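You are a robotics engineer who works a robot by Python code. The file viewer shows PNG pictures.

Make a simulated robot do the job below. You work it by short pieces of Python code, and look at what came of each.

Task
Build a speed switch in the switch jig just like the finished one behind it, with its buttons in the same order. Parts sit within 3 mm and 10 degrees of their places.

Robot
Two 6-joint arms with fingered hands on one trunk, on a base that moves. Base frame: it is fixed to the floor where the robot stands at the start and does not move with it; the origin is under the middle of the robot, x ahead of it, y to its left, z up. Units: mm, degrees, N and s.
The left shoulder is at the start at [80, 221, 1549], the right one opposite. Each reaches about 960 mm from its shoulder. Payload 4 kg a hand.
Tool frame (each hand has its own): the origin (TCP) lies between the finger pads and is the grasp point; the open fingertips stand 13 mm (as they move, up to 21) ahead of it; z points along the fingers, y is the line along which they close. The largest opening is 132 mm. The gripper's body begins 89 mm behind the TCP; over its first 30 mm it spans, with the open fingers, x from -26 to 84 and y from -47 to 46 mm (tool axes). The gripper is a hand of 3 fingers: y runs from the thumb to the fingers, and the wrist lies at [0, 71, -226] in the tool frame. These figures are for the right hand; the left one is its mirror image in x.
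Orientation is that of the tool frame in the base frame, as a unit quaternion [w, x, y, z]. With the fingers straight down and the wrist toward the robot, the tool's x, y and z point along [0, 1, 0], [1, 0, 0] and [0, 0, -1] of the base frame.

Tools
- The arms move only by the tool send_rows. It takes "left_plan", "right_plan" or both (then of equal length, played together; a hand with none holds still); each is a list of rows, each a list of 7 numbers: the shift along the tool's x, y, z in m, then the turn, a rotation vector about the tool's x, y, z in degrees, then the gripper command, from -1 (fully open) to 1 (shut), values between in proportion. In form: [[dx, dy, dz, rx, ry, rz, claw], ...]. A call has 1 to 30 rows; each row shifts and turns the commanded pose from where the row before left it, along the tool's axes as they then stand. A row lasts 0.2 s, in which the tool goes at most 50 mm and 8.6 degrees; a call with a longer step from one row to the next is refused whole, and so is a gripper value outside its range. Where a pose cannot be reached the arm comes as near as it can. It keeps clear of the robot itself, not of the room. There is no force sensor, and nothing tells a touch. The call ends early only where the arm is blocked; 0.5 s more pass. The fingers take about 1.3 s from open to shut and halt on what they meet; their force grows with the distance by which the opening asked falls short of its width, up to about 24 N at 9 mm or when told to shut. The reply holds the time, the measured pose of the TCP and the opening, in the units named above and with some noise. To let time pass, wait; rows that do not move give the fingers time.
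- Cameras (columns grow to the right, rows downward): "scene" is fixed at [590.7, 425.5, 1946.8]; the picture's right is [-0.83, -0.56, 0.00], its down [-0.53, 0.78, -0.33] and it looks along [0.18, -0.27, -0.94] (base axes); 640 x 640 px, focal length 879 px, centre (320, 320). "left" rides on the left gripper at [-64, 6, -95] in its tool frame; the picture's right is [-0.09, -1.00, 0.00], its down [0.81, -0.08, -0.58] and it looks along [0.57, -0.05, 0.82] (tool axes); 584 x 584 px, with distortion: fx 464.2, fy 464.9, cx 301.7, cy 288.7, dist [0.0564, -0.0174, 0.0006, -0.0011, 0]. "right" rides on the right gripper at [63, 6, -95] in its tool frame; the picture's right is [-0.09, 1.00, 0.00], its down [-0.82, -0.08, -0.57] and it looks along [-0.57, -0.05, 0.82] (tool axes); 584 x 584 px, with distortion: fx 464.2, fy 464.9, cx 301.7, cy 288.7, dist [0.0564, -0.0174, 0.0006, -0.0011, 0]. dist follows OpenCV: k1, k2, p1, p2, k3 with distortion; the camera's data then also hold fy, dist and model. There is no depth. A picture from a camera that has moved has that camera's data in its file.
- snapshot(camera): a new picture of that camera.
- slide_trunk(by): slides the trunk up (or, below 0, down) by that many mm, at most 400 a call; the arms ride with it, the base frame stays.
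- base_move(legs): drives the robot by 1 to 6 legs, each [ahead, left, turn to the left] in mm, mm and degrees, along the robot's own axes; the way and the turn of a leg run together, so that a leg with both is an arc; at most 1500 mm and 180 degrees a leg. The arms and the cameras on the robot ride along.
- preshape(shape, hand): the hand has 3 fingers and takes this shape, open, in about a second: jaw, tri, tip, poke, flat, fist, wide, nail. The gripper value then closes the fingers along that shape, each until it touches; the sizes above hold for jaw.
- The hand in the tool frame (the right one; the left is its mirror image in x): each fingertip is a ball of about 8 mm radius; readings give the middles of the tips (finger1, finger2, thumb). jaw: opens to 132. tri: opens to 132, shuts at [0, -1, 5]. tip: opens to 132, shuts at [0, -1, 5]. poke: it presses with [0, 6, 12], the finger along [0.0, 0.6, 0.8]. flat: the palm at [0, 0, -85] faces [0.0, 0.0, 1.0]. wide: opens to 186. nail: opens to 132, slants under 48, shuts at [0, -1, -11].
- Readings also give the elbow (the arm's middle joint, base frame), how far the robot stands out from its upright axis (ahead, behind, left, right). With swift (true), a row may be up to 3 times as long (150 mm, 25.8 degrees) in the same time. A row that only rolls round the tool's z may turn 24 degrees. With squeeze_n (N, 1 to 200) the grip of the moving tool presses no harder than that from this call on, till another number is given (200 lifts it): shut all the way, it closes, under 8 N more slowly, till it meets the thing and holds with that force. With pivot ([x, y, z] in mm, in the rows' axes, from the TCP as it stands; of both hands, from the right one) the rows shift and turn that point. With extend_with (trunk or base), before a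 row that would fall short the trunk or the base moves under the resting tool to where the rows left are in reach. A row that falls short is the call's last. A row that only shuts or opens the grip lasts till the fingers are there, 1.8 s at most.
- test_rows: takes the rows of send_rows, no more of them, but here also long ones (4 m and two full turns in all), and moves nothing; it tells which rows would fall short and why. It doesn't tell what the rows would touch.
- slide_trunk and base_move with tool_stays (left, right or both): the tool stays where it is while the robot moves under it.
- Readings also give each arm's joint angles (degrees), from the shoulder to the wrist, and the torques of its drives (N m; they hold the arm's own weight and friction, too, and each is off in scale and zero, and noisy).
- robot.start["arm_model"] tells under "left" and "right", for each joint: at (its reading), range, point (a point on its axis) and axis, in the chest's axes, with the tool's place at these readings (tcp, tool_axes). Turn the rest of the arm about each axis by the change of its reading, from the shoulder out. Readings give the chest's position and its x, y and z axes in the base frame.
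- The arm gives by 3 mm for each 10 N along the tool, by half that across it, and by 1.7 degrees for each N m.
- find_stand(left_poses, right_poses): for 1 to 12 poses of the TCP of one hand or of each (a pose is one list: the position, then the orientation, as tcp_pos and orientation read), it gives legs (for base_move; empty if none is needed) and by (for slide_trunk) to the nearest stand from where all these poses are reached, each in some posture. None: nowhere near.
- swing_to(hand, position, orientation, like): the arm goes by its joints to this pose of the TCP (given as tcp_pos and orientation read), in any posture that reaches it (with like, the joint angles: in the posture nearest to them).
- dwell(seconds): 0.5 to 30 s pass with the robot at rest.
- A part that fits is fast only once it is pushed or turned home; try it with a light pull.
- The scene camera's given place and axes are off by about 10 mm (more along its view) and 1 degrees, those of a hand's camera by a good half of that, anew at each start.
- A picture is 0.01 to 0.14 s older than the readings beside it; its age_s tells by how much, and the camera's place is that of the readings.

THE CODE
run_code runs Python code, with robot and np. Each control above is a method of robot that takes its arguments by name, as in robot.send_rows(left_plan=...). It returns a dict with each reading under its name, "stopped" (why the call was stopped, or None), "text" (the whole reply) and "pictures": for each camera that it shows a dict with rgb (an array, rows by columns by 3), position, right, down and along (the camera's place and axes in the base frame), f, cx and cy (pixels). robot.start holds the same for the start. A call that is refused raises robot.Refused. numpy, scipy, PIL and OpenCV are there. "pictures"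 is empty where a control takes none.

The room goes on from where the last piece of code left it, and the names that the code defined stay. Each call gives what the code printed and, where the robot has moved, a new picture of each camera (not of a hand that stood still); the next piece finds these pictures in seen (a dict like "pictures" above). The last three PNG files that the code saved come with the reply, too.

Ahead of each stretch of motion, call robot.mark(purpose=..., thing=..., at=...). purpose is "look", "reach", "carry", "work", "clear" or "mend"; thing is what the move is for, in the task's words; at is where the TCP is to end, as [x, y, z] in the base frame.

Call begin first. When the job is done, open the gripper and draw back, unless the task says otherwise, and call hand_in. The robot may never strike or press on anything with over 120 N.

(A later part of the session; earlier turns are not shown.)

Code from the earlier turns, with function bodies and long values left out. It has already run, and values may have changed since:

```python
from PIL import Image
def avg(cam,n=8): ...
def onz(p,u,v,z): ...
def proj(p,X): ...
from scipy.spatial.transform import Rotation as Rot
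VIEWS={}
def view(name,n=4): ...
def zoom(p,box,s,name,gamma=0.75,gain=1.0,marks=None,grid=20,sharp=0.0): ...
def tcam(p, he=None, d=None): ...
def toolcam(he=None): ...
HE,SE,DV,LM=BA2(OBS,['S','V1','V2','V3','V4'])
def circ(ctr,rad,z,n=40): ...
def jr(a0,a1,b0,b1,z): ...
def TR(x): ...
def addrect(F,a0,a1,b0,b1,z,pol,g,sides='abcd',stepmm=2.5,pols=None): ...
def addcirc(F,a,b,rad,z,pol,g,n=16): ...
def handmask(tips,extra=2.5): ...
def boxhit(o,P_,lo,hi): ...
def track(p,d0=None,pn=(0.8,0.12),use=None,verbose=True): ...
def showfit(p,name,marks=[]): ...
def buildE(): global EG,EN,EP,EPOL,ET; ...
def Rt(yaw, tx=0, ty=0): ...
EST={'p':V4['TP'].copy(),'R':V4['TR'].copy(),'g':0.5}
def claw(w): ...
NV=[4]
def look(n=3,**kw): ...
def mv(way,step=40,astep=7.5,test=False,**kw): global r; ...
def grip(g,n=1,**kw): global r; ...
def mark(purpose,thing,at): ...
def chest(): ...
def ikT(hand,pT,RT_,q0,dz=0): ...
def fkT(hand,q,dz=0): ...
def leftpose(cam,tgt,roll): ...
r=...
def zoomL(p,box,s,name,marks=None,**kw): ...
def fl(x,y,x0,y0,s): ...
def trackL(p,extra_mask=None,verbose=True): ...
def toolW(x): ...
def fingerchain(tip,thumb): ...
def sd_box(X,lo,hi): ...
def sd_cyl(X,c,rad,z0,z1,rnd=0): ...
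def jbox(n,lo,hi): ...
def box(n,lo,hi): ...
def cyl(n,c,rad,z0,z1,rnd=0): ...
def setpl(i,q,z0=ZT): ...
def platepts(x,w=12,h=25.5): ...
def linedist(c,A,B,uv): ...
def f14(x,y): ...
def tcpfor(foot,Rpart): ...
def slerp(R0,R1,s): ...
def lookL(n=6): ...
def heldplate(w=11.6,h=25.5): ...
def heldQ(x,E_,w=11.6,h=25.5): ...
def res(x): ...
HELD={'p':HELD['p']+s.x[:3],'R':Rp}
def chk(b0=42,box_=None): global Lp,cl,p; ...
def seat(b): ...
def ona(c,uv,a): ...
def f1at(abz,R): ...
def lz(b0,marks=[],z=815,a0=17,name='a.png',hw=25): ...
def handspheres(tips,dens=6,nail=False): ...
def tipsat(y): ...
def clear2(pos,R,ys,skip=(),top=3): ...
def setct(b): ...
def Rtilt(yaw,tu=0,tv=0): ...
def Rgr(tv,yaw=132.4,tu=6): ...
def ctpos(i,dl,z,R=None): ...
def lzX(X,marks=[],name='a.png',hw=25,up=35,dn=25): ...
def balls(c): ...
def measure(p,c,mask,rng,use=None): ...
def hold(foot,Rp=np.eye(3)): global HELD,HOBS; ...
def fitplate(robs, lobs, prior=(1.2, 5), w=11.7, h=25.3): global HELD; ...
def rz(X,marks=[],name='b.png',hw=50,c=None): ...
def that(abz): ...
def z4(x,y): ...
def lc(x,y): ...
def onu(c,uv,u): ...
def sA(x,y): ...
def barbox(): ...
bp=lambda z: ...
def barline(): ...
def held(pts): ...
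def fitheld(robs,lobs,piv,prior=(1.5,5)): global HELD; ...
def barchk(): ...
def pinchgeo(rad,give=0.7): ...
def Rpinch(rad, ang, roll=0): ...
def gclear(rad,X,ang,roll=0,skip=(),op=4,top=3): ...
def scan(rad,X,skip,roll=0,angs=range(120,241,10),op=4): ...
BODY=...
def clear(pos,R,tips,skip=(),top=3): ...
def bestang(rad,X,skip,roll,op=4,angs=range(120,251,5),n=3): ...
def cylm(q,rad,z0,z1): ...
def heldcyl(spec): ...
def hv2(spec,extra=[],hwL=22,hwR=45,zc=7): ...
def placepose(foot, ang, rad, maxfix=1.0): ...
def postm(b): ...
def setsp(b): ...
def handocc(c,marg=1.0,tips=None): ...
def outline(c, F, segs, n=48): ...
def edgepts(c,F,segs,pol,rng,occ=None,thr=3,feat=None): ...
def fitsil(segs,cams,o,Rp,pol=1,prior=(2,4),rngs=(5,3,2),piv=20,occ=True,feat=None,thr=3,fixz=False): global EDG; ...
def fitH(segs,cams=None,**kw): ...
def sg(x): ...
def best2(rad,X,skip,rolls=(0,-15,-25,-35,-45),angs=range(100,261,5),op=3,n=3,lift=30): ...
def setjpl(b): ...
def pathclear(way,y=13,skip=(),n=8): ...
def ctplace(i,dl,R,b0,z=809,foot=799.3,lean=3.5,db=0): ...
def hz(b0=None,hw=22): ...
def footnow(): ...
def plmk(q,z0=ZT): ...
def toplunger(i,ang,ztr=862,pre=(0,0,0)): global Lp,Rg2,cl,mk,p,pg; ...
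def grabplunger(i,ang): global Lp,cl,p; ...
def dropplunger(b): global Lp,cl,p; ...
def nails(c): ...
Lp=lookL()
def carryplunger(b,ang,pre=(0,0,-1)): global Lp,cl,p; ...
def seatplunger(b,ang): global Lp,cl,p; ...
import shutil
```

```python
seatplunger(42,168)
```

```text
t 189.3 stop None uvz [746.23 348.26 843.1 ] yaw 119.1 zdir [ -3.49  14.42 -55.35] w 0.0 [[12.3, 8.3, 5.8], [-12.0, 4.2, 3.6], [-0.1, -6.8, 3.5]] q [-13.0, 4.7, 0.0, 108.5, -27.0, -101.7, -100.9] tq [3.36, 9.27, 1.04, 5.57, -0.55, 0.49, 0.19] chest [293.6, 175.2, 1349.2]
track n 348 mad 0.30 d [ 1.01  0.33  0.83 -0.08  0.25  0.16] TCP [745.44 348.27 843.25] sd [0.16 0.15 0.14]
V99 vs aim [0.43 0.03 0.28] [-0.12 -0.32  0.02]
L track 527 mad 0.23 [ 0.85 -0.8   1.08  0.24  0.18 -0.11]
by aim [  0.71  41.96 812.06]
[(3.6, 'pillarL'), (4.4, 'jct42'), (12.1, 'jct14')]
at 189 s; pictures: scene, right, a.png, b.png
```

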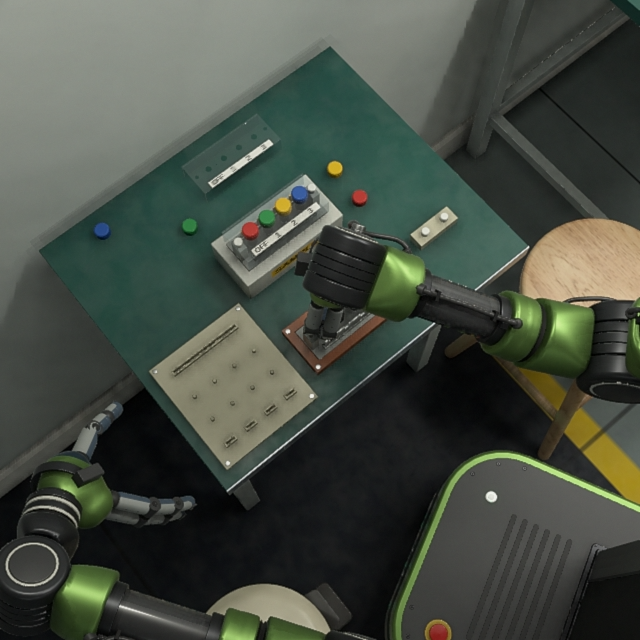

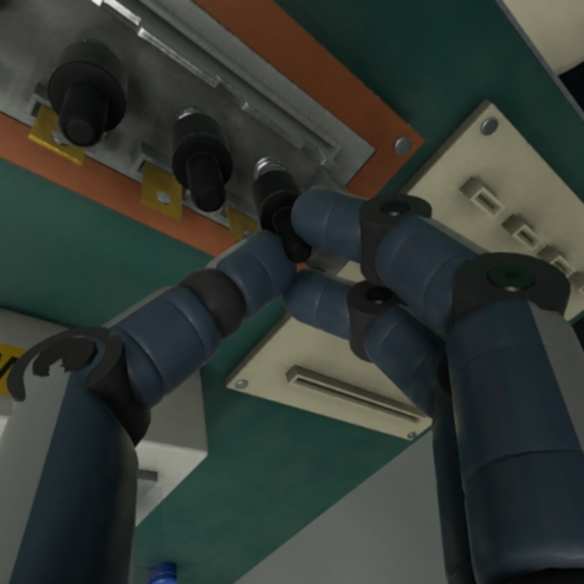

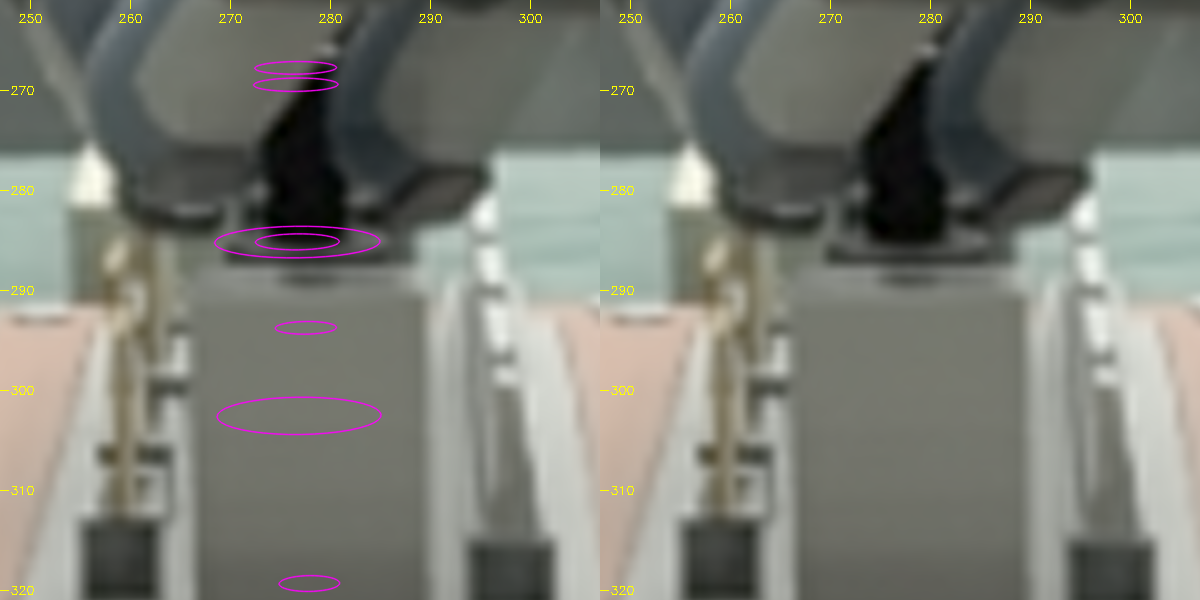

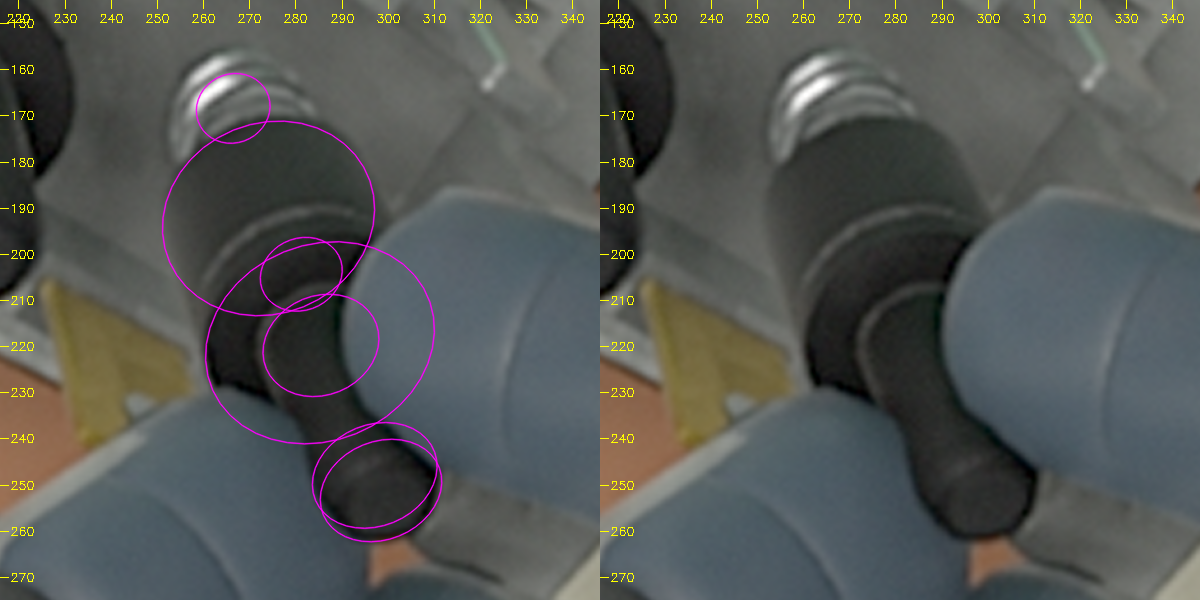

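```python
dropplunger(42)
```

```text
t 191.2 stop None uvz [744.74 348.03 871.2 ] yaw 119.1 zdir [ -3.49  14.42 -55.35] w 10.8 [[12.5, 13.4, 4.8], [-12.1, 11.8, 4.9], [0.4, -14.1, 3.0]] q [-13.1, 6.1, 0.0, 111.7, -27.6, -105.8, -103.0] tq [3.47, 11.01, 2.12, 4.51, -0.74, 0.24, 0.14] chest [293.6, 175.2, 1349.2]
track n 429 mad 0.32 d [ 1.26  1.58 -0.27  0.03  0.19  0.24] TCP [745.3  349.15 869.72] sd [0.21 0.15 0.18]
V100 vs aim [-0.14  0.88 -0.52] [ 0.05 -0.14  0.02]
L track 527 mad 0.23 [ 0.83 -0.78  1.02  0.24  0.17 -0.11]
sil n [71] mad 0.24 x [ 0.14  0.38  0.   -0.58  0.48] sd [0.06 0.06 0.01 0.27 0.26]
[ -0.03  42.18 811.  ] [0.48 0.58]
at 191 s; pictures: scene, right, a.png, b.png
```

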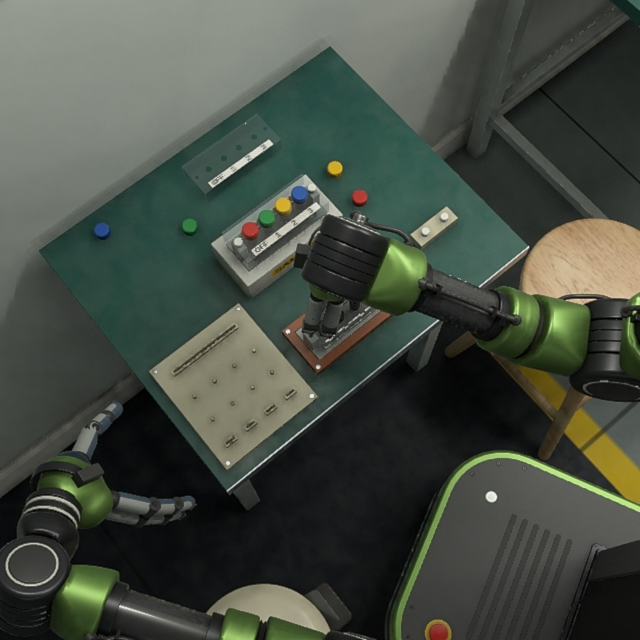

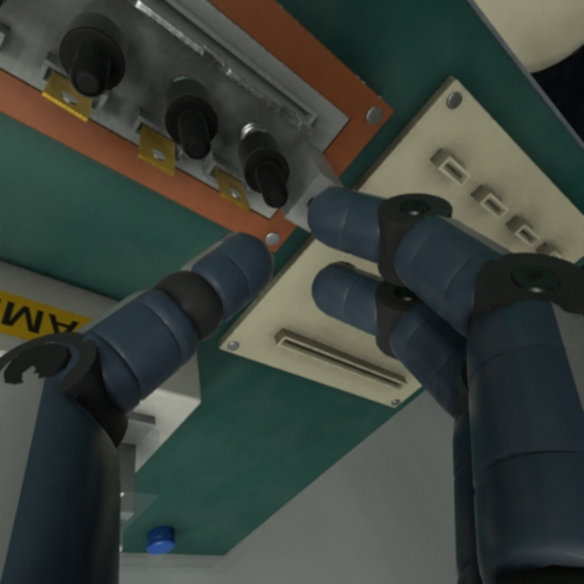

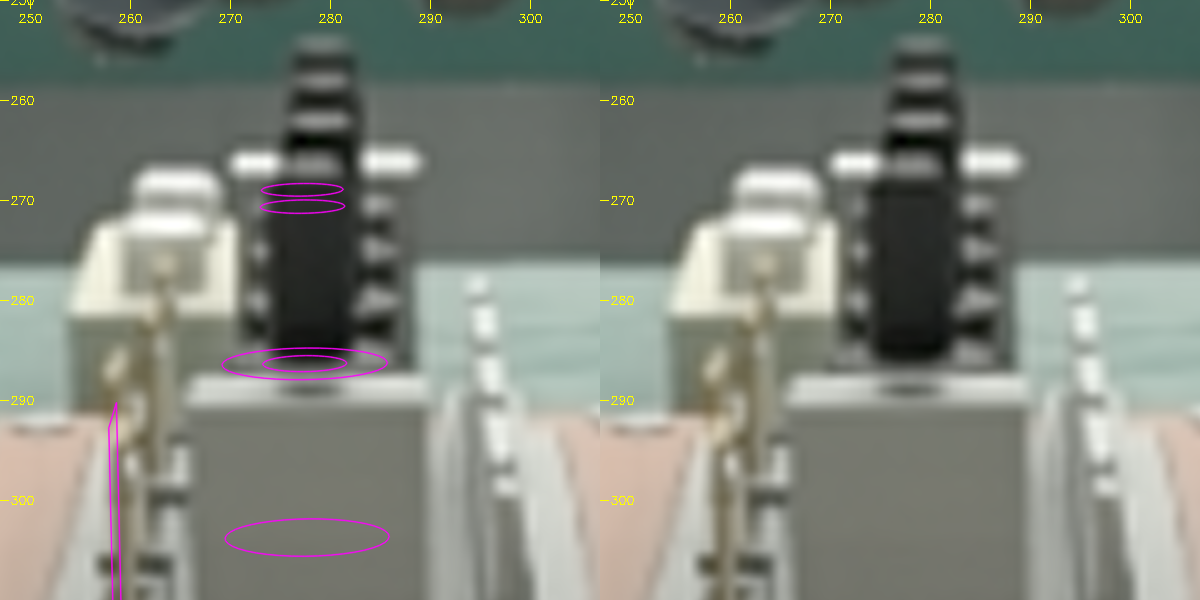

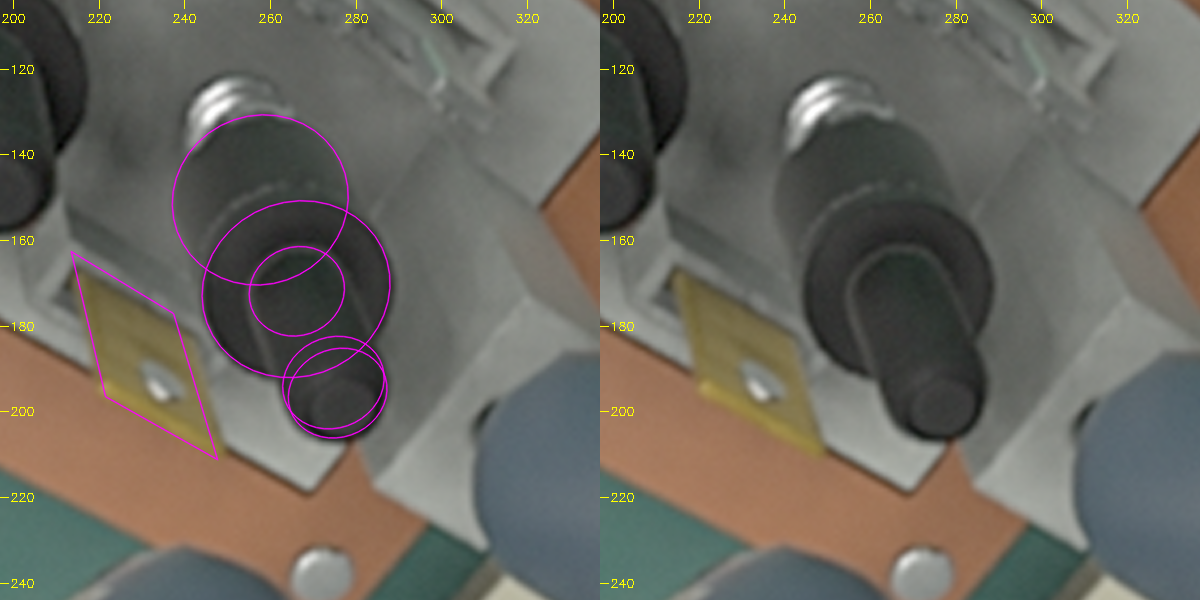

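```python
S1=avg('scene',8); cs=tcam(S1)
print(SE,HE)
zoom(S1,(170,100,300,210),9,'a.png',sharp=1,gamma=0.7,grid=10)
zoom(S1,(210,160,350,300),8,'b.png',sharp=1,gamma=0.7,grid=10);
```

```text
{'t': array([ 0.93,  8.67, -6.09]), 'r': array([-0.08, -0.71, -0.37])} {'t': array([  0.79,   2.66, -10.81]), 'r': array([0.08, 0.48, 0.14])}
at 191 s; pictures: a.png, b.png
```

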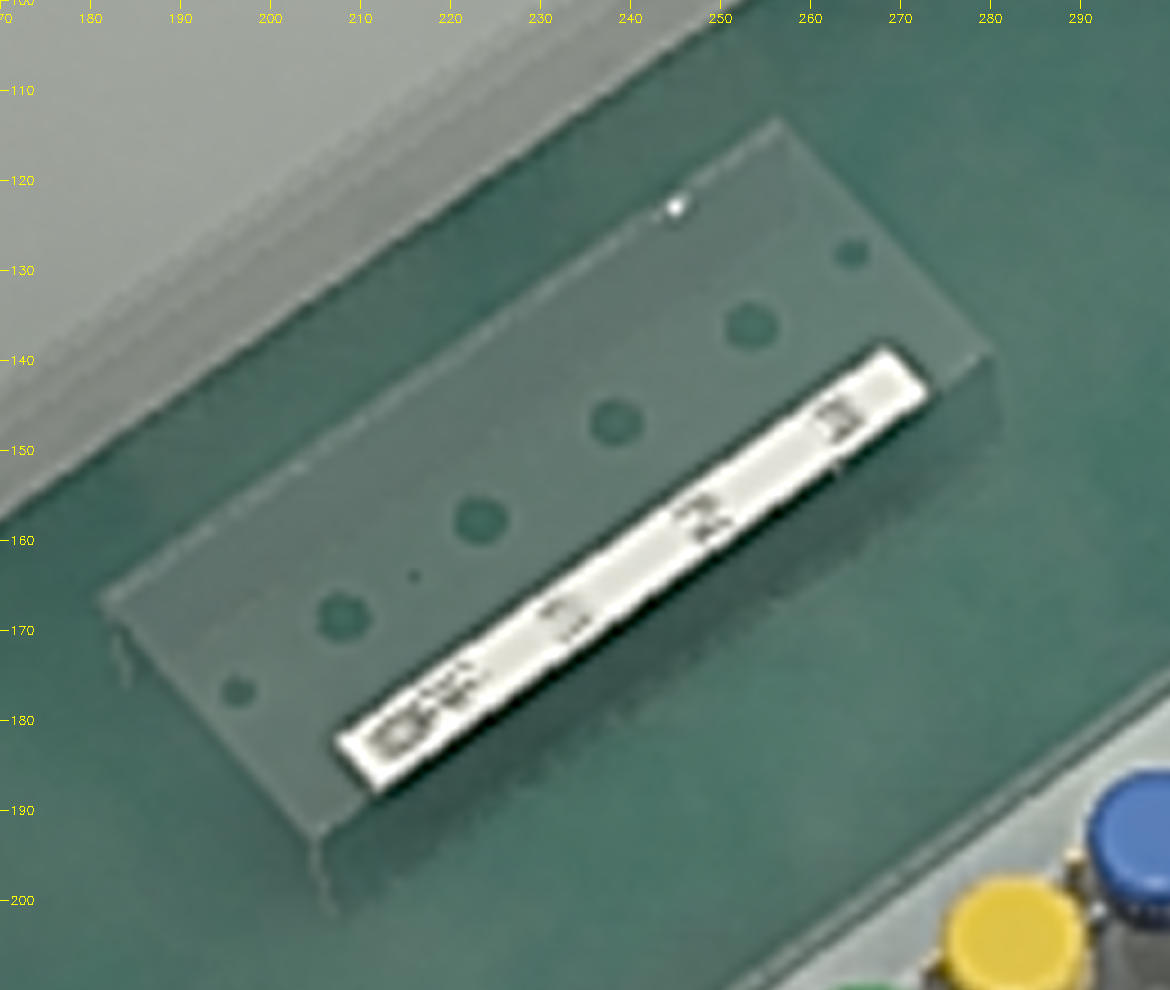

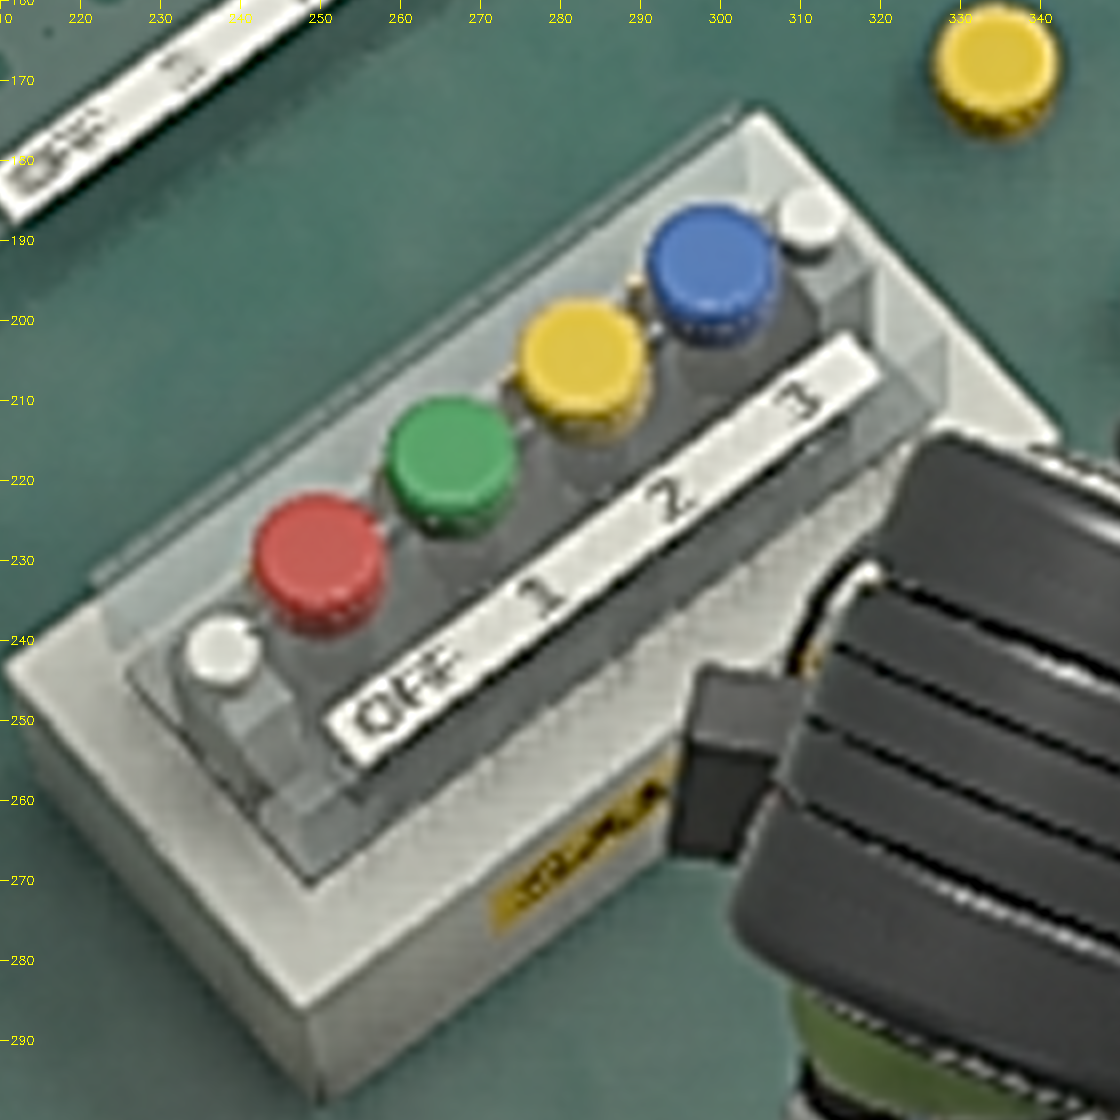

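```python
ZTB=781.7
b0=onz(cs,206.8,201.2,ZTB); 
for h in (18,20,22,24,26): print(h,583*0+proj(cs,b0+[0,0,h]))
HO=[(196.4,176.9),(208.2,168.7),(223.4,157.8),(238.4,147.0),(253.4,136.3),(264.7,128.2)]
CO=[(181.2,166.6),(256.5,113.1),(280.2,138.3),(205,192.8)]
for z in (803.7,):
    Hh=np.array([onz(cs,*q,z) for q in HO]); Cc=np.array([onz(cs,*q,z) for q in CO]); print(Hh,Cc,np.linalg.norm(np.diff(Hh,axis=0),axis=1),np.linalg.norm(np.diff(np.vstack([Cc,Cc[:1]]),axis=0),axis=1))
C0=Hh.mean(0)
vs=[]
for k,v in VIEWS.items():
    c=v.get('cam') or tcam(v); 
    if (C0-c['position'])@c['along']>0.75*np.linalg.norm(C0-c['position']):
        uv=proj(c,C0)
        if (uv>0).all() and (uv<584).all(): vs.append(k); print(k,uv.round(),c['position'].round())
zoomL(Lp,(0,180,250,400),4.5,'a.png',gamma=0.7,grid=20);
```

```text
18 [205.18 195.57]
20 [205.   194.94]
22 [204.82 194.3 ]
24 [204.63 193.66]
26 [204.45 193.02]
[[1041.33  338.66  803.7 ]
 [1041.21  317.18  803.7 ]
 [1041.52  288.98  803.7 ]
 [1041.88  260.85  803.7 ]
 [1042.11  232.58  803.7 ]
 [1042.34  211.07  803.7 ]] [[1069.24  345.87  803.7 ]
 [1070.72  204.64  803.7 ]
 [1014.11  203.81  803.7 ]
 [1012.45  344.39  803.7 ]] [21.47 28.21 28.13 28.27 21.5 ] [141.24  56.62 140.59  56.8 ]
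V0 [171. 464.] [ 499. -249. 1304.]
V1 [131. 234.] [ 767.   90. 1304.]
V2 [ 60. 343.] [ 766.   90. 1105.]
S [231. 152.] [ 438.  581. 1950.]
V46 [  8. 515.] [674. 449. 880.]
V47 [  1. 551.] [682. 451. 859.]
V48 [  9. 552.] [679. 449. 857.]
V61 [106. 472.] [604. 496. 871.]
V62 [113. 497.] [602. 497. 850.]
V63 [115. 499.] [602. 495. 848.]
at 191 s; pictures: a.png
```

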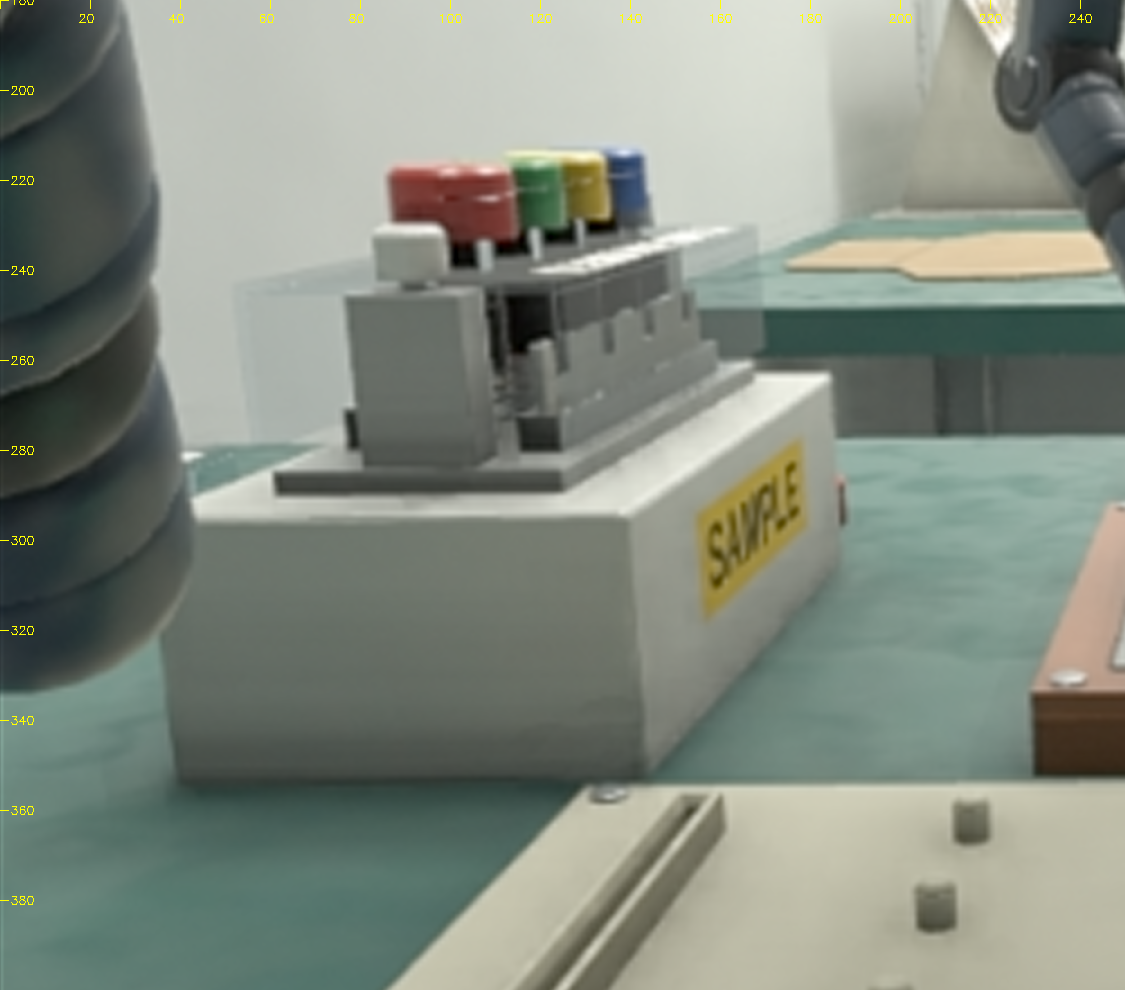

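```python
for z in (808.5,811.5):
    Hh=np.array([onz(cs,*q,z) for q in HO]); Cc=np.array([onz(cs,*q,z) for q in CO]); print(Hh.mean(0),Cc.mean(0),np.linalg.norm(Hh[0]-Hh[5]),np.degrees(np.arctan2(-(Hh[0]-Hh[5])[0],(Hh[0]-Hh[5])[1])))
print('table corners',onz(cs,330,47,ZTB),onz(cs,41,249,ZTB),onz(cs,528,249,ZTB),onz(cs,229,492,ZTB))
print([ (k,'cam' in VIEWS[k]) for k in ('V0','V1','V2','S')])
Image.fromarray(np.hstack([zoom(VIEWS['V1'],(0,0,584,584),1.4,None,grid=50),zoom(VIEWS['V2'],(0,0,584,584),1.4,None,grid=50)])).save('a.png')
zoom(S1,(0,0,640,640),1.6,'b.png',gamma=0.5,grid=50);
```

```text
[1039.2   276.17  808.5 ] [1039.1   275.96  808.5 ] 127.05228506528421 0.4561668054935727
[1037.62  276.97  811.5 ] [1037.52  276.76  811.5 ] 126.7182856088314 0.4561668054935735
table corners [1104.39   34.3   781.7 ] [1101.49  578.58  781.7 ] [654.82  32.62 781.7 ] [649.93 577.7  781.7 ]
[('V0', False), ('V1', False), ('V2', True), ('S', False)]
at 191 s; pictures: a.png, b.png
```

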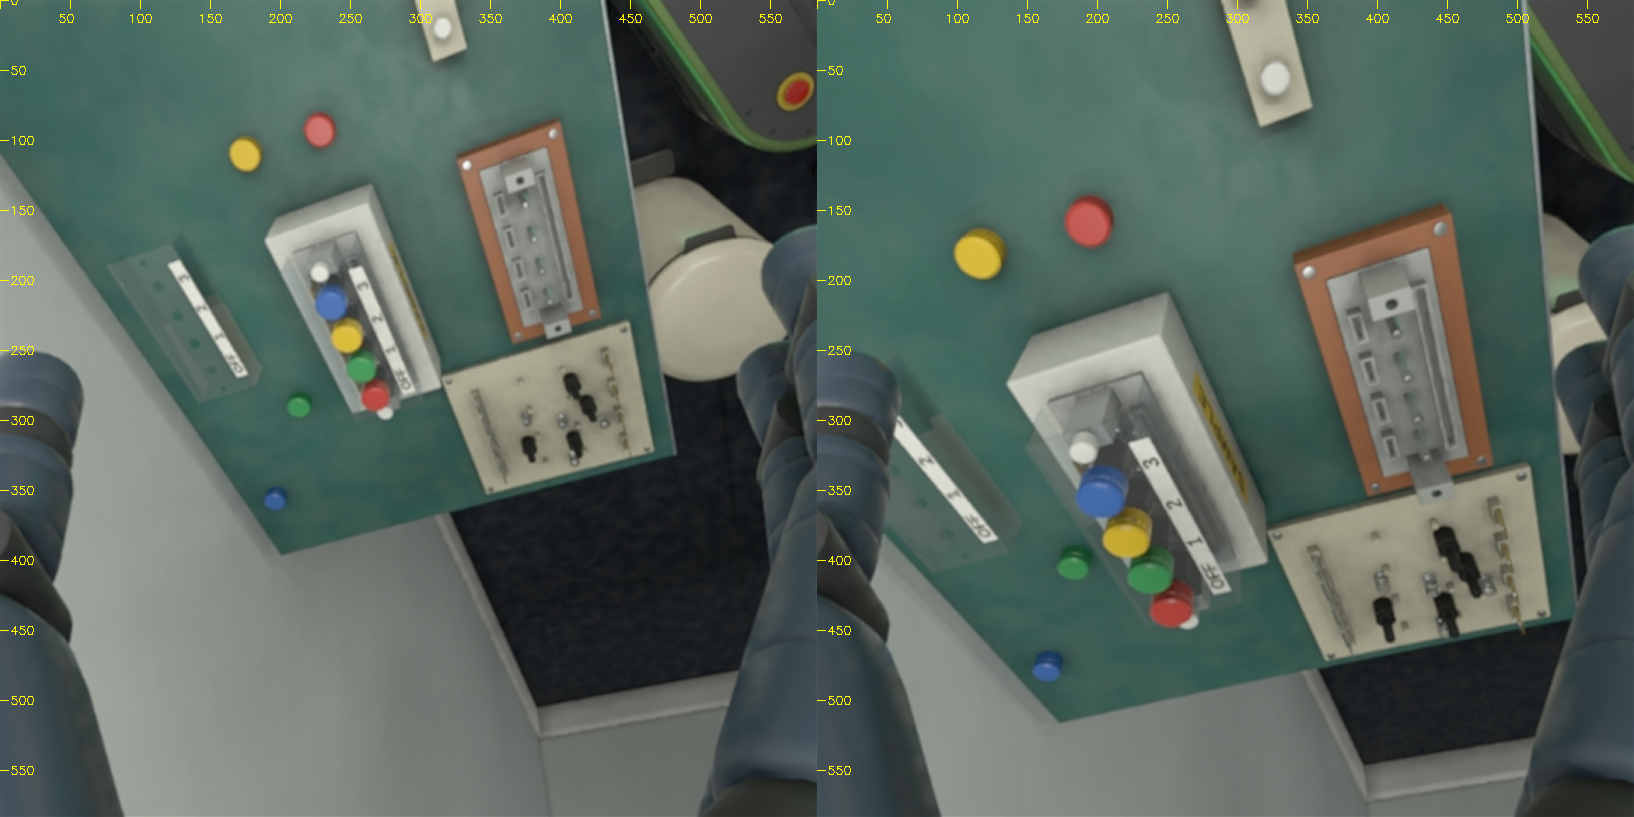

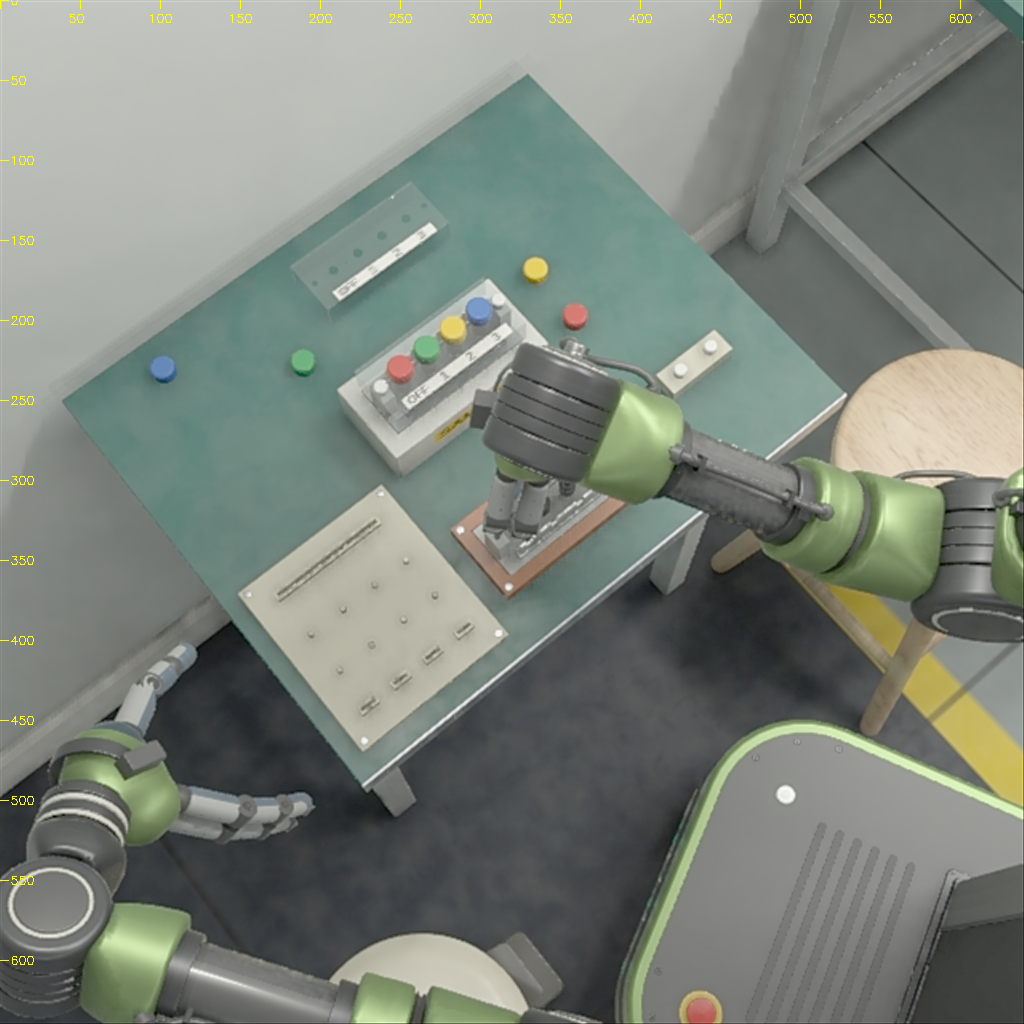

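```python
print('wall foot',onz(cs,0,497,0),onz(cs,148,386,0),onz(cs,441,162,0),onz(cs,468,143,0))
V1=VIEWS['V1']; 
try: track(V1)
except Exception as e_: print(e_)
BT={'blue':onz(cs,101.7,229.7,795),'green':onz(cs,189.5,225.7,795),'yellow':onz(cs,334.6,167.7,795),'red':onz(cs,359.4,196.6,795)}
print(BT)
def vis(X,ks=None,marg=12):
    out=[]
    for k,v in VIEWS.items():
        if 'cam' not in v or (ks and k not in ks): continue
        c=v['cam']; d=X-c['position']
        if d@c['along']>0.75*np.linalg.norm(d):
            uv=proj(c,X)
            if (uv>marg).all() and (uv<584-marg).all() and not handmask(v['tips'],0)[int(uv[1]),int(uv[0])]: out.append(k)
    return out
def tiles(cams,X,mk,hwmm=22,n=6,sz=200):
    ims=[]
    for c in cams:
        u0,v0=proj(c,X); hw=hwmm*c['f']/((X-c['position'])@c['along'])
        ims.append(zoom(c,(u0-hw,v0-hw,u0+hw+.01,v0+hw+.01),sz/(2*hw),None,grid=0,gamma=0.6,sharp=.7,marks=[proj(c,m) for m in mk])[:sz,:sz])
    while len(ims)%n: ims.append(np.zeros((sz,sz,3),np.uint8))
    return np.vstack([np.hstack(ims[i:i+n]) for i in range(0,len(ims),n)])
rows=[]
for nme,X in BT.items():
    ks=vis(X-[0,0,6]); print(nme,ks)
    ks=ks if len(ks)<=5 else [ks[i] for i in np.linspace(0,len(ks)-1,5).round().astype(int)]
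    rows.append(tiles([cs]+[VIEWS[k]['cam'] for k in ks],X-[0,0,6],cylm(X,11,ZTB,795)))
Image.fromarray(np.vstack(rows)).save('a.png')
```

```text
wall foot [1101.5   973.82    0.  ] [1101.27  574.48    0.  ] [1109.71 -329.75    0.  ] [1107.07 -418.24    0.  ]
track n 822 mad 0.26 d [0.16 0.09 0.05 0.13 0.07 0.06] TCP [ 790.44  152.89 1197.59] sd [0.6  0.46 0.58]
{'blue': array([1063.8 ,  493.77,  795.  ]), 'green': array([988.39, 391.62, 795.  ]), 'yellow': array([928.4 , 169.38, 795.  ]), 'red': array([868.65, 171.53, 795.  ])}
blue ['V1', 'V2', 'V46', 'V47', 'V48', 'V61', 'V62', 'V63', 'V81', 'V85', 'V86', 'V87', 'V88', 'V94', 'V98', 'V100']
green ['V1', 'V2', 'V20', 'V46', 'V47', 'V48', 'V60', 'V61', 'V62', 'V63', 'V72', 'V75']
yellow ['V1', 'V2']
red ['V1', 'V2']
at 191 s; pictures: a.png
```

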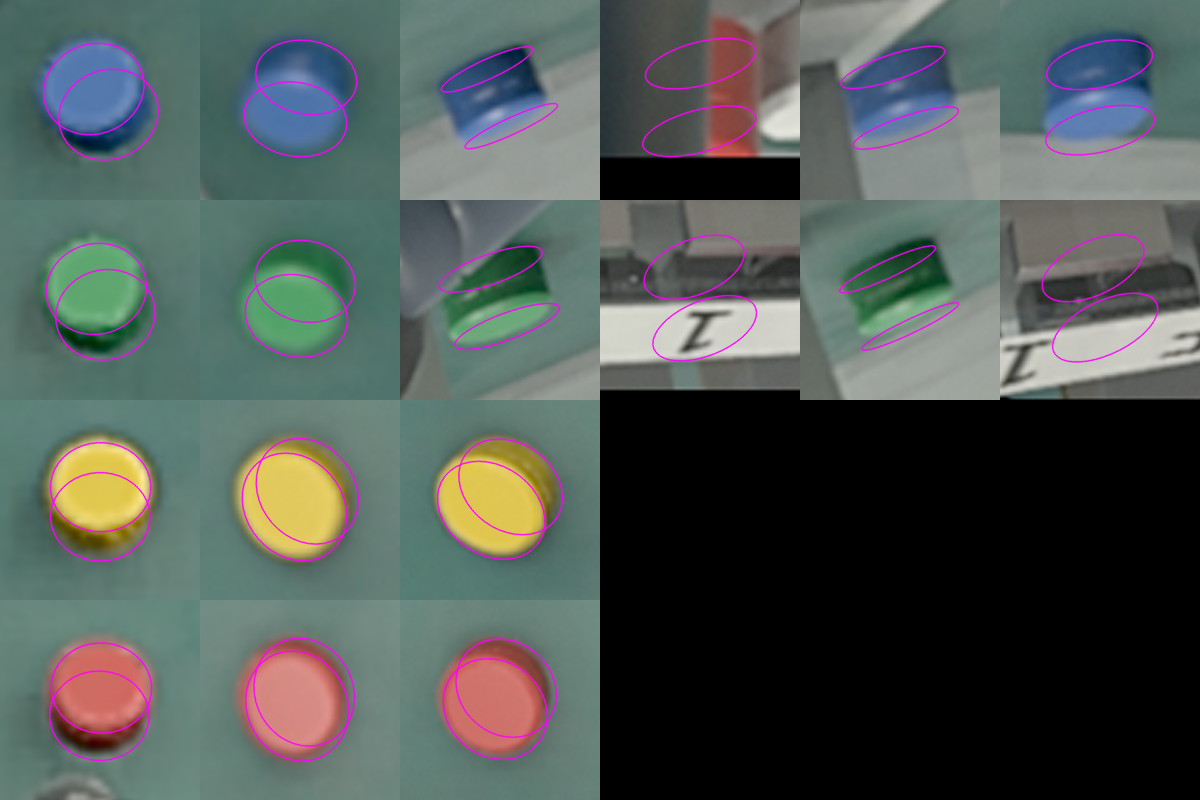

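```python
box('wall',(1108,-500,0),(1300,1200,2000)); box('table',(650,33,700),(1103,578,ZTB))
print(BODY.round())
q0=r['right_joint angles']
for yaw in (180,):
  for tv in (0,-10,-20):
    for z in (803,920):
        q,e=ikT('right',(1037.5,276.8,z),Rtilt(yaw,1,tv),q0); print('cover',yaw,tv,z,q.round(),round(e,1))
    q,e=ikT('right',(740,304,822),Rtilt(yaw,1,tv),q0); print('jig',q.round(),round(e,1))
    q,e=ikT('right',(740,304,920),Rtilt(yaw,1,tv),q0); print('jig',q.round(),round(e,1))
print(clear(np.array([1037.5,276.8,806]),Rtilt(180,1,0),tipsat(44),top=5))
for nme,X in BT.items():
    for yaw in (150,180):
        for tu,tv in ((0,0),(-15,0),(-15,-15),(0,-15),(-25,-10)):
            q,e=ikT('right',X+[0,0,0],Rtilt(yaw,tu,tv),q0); q2,e2=ikT('right',X+[0,0,60],Rtilt(yaw,tu,tv),q0); print(nme,yaw,tu,tv,q.round(),round(e,1),round(e2,1))
```

```text
[[ 80. -18. -92.]
 [ 80.  25. -92.]
 [ 60. -18. -86.]
 [ 60.  25. -86.]
 [ 80.   5. -92.]
 [ 20. -35. -92.]
 [ 20.  35. -92.]
 [-20. -35. -92.]
 [-20.  35. -92.]]
cover 180 0 803 [   8.   39.    0.   49.  -15.  -51. -156.] 0.0
cover 180 0 920 [   8.   39.    0.   68.  -12.  -70. -161.] 0.0
jig [ -12.   -3.    0.  112.  -24.  -78. -143.] 0.0
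jig [ -12.    2.    0.  124.  -23.  -93. -150.] 0.0
cover 180 -10 803 [  11.   36.    0.   53.   -2.  -49. -161.] 0.0
cover 180 -10 920 [  11.   37.    0.   71.   -2.  -68. -161.] 0.0
jig [  -7.   -7.    0.  115.  -14.  -71. -143.] 0.0
jig [  -7.   -1.    0.  127.  -13.  -88. -147.] 0.0
cover 180 -20 803 [  15.   34.    0.   54.   11.  -47. -166.] 0.0
cover 180 -20 920 [  15.   35.    0.   73.    9.  -66. -162.] 0.0
jig [  -1.  -10.    0.  117.   -3.  -64. -145.] 0.0
jig [  -1.   -5.    0.  129.   -3.  -81. -146.] 0.0
[(-2.1, 'wall'), (10.2, 'table'), (48.9, 'plinth'), (57.4, 'sample'), (172.2, 'tray')]
blue 150 0 0 [-10.  59.   0.  12. -44. -53. -92.] 82.5 62.9
blue 150 -15 0 [-12.  57.   0.  12. -61. -51. -76.] 59.0 36.8
blue 150 -15 -15 [ -9.  56.   0.  12. -54. -42. -72.] 34.7 11.0
blue 150 0 -15 [ -6.  59.   0.  12. -34. -44. -93.] 58.2 37.5
blue 150 -25 -10 [-12.  54.   0.  12. -70. -46. -58.] 33.8 8.5
blue 180 0 0 [  -8.   59.    0.   12.  -36.  -36. -122.] 62.6 42.1
blue 180 -15 0 [-11.  56.   0.  12. -62. -32. -99.] 39.0 15.3
blue 180 -15 -15 [ -7.  55.   0.  12. -60. -22. -91.] 19.1 0.0
blue 180 0 -15 [  -4.   57.    0.   12.  -22.  -26. -128.] 42.5 20.3
blue 180 -25 -10 [-10.  53.   0.  12. -85. -28. -70.] 17.3 0.0
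green 150 0 0 [  -7.   48.    0.   31.  -40.  -64. -104.] 0.0 0.0
green 150 -15 0 [-10.  35.   0.  50. -51. -63. -96.] 0.0 0.0
green 150 -15 -15 [ -5.  28.   0.  61. -38. -57. -97.] 0.0 0.0
green 150 0 -15 [  -2.   38.    0.   49.  -24.  -61. -110.] 0.0 0.0
green 150 -25 -10 [ -9.  26.   0.  62. -54. -56. -85.] 0.0 0.0
green 180 0 0 [  -4.   39.    0.   47.  -24.  -53. -140.] 0.0 0.0
green 180 -15 0 [  -7.   29.    0.   60.  -39.  -46. -130.] 0.0 0.0
green 180 -15 -15 [  -3.   24.    0.   67.  -25.  -38. -131.] 0.0 0.0
green 180 0 -15 [   1.   33.    0.   57.   -8.  -48. -146.] 0.0 0.0
green 180 -25 -10 [  -6.   21.    0.   67.  -47.  -36. -115.] 0.0 0.0
yellow 150 0 0 [  12.   16.    0.   84.  -28.  -71. -133.] 0.0 0.0
yellow 150 -15 0 [  10.    7.    0.   91.  -37.  -59. -123.] 0.0 0.0
yellow 150 -15 -15 [  17.    6.    0.   94.  -20.  -54. -126.] 0.0 0.0
yellow 150 0 -15 [  19.   14.    0.   86.  -11.  -68. -137.] 0.0 0.0
yellow 150 -25 -10 [  13.    1.    0.   95.  -35.  -46. -114.] 0.0 0.0
yellow 180 0 0 [  16.   13.    0.   87.   -8.  -62. -168.] 0.0 0.0
yellow 180 -15 0 [  14.    5.    0.   94.  -14.  -45. -163.] 0.0 0.0
yellow 180 -15 -15 [  22.    4.    0.   95.    7.  -42. -170.] 0.0 0.0
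yellow 180 0 -15 [  22.   12.    0.   88.   10.  -59. -172.] 4.4 0.0
yellow 180 -25 -10 [  18.   -1.    0.   96.   -7.  -30. -162.] 0.0 0.0
red 150 0 0 [  10.    7.    0.   95.  -29.  -75. -133.] 0.0 0.0
red 150 -15 0 [   7.   -1.    0.  101.  -38.  -62. -121.] 0.0 0.0
red 150 -15 -15 [  15.   -3.    0.  104.  -21.  -56. -125.] 0.0 0.0
red 150 0 -15 [  18.    5.    0.   98.  -12.  -71. -136.] 0.0 0.0
red 150 -25 -10 [  10.   -8.    0.  105.  -37.  -48. -111.] 0.0 0.0
red 180 0 0 [  14.    5.    0.   99.   -9.  -64. -167.] 0.0 0.0
red 180 -15 0 [  12.   -4.    0.  104.  -16.  -47. -161.] 0.0 0.0
red 180 -15 -15 [  20.   -5.    0.  104.    5.  -43. -168.] 0.0 0.0
red 180 0 -15 [  22.    3.    0.   99.   10.  -61. -172.] 0.0 0.0
red 180 -25 -10 [  16.  -10.    0.  105.  -10.  -30. -158.] 0.0 0.0
at 191 s; pictures: none, as the robot has not moved
```

```python
CV=np.array([1037.5,276.8,811.5]); CVY=0.46
box('cover',CV-[28,70,30],CV+[28,70,0])
def look0(n=6,d=np.array([0.5,0.3,0.5,0,0.08,0.08])):
    NV[0]+=1; p=view('V%d'%NV[0],n); c=tcam(p,None,d); p['cam']=c
    tcm=toolcam(); Rw=np.stack([c['right'],c['down'],c['along']],1)@np.stack([tcm['right'],tcm['down'],tcm['along']],1).T
    p['TR']=Rw; p['TP']=c['position']-Rw@tcm['position']
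    print('V%d'%NV[0],'(readings) vs aim',p['TP']-EST['p'],np.degrees(Rot.from_matrix(Rw@EST['R'].T).as_rotvec()))
    EST['p'],EST['R']=p['TP'].copy(),Rw.copy(); return p
Rcv=Rtilt(180+CVY,-5,0); g=claw(68)
pcv=np.array([1035,276.8,805])
print(clear(pcv,Rcv,tipsat(42),top=4))
e=EST['p']
way=[(e+[15,-4,32],slerp(EST['R'],Rcv,0.15),claw(25)),(np.array([815,330,922]),slerp(EST['R'],Rcv,0.4),claw(45)),(np.array([1000,283,922]),slerp(EST['R'],Rcv,0.97),g),(np.array([1032,277,890]),Rcv,g),(np.array([1034,277,852]),Rcv,g,20)]
print(pathclear(way,y=42),pathclear(way,y=20)); mv(way,test=True)
```

```text
[(4.4, 'cover'), (4.5, 'table'), (5.7, 'wall'), (41.4, 'plinth')]
[(25.7, 'jpls14'), (10.5, 'sample'), (11.3, 'sample'), (8.7, 'wall'), (6.7, 'wall')] [(17.4, 'jpls42'), (22.7, 'sample'), (12.5, 'sample'), (17.1, 'wall'), (15.1, 'wall')]
12 every row is in reach
right fingertips at the last pose, as now bent (base frame): [[1054.0, -36.0, 846.0], [1062.0, -13.0, 847.0], [1083.0, -32.0, 850.0]]
at 191 s; pictures: scene
```

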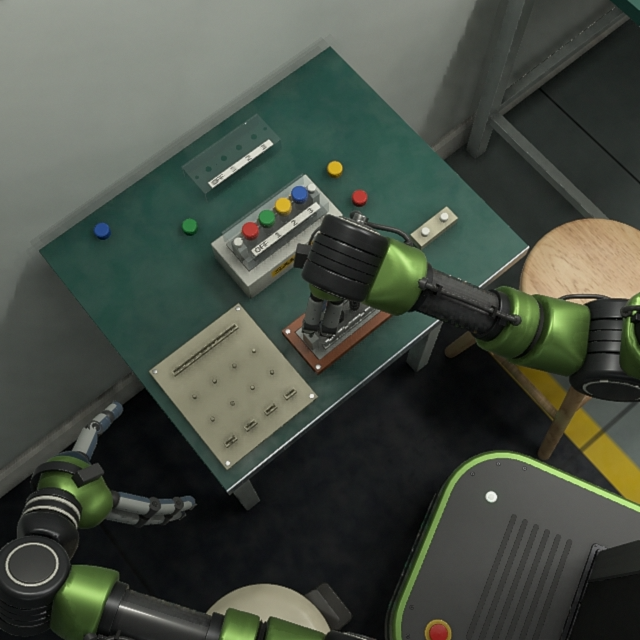

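```python
way=[(e+[10,-3,35],slerp(EST['R'],Rcv,0.15),claw(25)),(np.array([805,332,930]),slerp(EST['R'],Rcv,0.4),claw(45)),(np.array([1003,283,930]),slerp(EST['R'],Rcv,0.97),g),(np.array([1028,277,895]),Rcv,g),(np.array([1031,277,850]),Rcv,g,20)]
print(pathclear(way,y=42))
mark('reach','cover',pcv)
mv(way)
p=look0()
def coverm(o,Rc,h=30):
    P=lambda L_:np.array(L_,float)@Rc.T+o
    out=[P([[-28,-70,0],[28,-70,0],[28,70,0],[-28,70,0],[-28,-70,0]])]
    for s in (-1,1): out.append(P([[28*s,-70,0],[28*s,-70,-h],[28*s,70,-h],[28*s,70,0]]))
    for b in (-63,-42,-14,14,42,63): out.append(P(circ((0,b),3 if abs(b)>50 else 4.5,0)))
    return out
Rcov=Rot.from_euler('z',CVY,degrees=True).as_matrix()
zoom(p,(0,0,584,584),2,'a.png',gamma=0.6,marks=[proj(p['cam'],m) for m in coverm(CV,Rcov)],grid=50);
```

```text
[(25.7, 'jpls14'), (21.5, 'sample'), (19.7, 'sample'), (12.7, 'wall'), (9.7, 'wall')]
t 194.6 stop None uvz [1031.65  277.05  848.8 ] yaw 163.7 zdir [  4.9    0.06 -57.09] w 67.6 [[11.3, 41.7, 5.0], [-11.9, 41.6, 4.9], [-0.3, -43.0, 3.7]] q [7.1, 31.3, 0.0, 68.6, -15.8, -57.4, -157.6] tq [3.6, 19.6, 1.88, 6.59, -0.56, 0.84, 0.19] chest [294.8, 174.7, 1348.9]
V101 (readings) vs aim [ 0.91 -0.71 -1.04] [ 0.09  0.24 -0.29]
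at 195 s; pictures: scene, right, a.png
```

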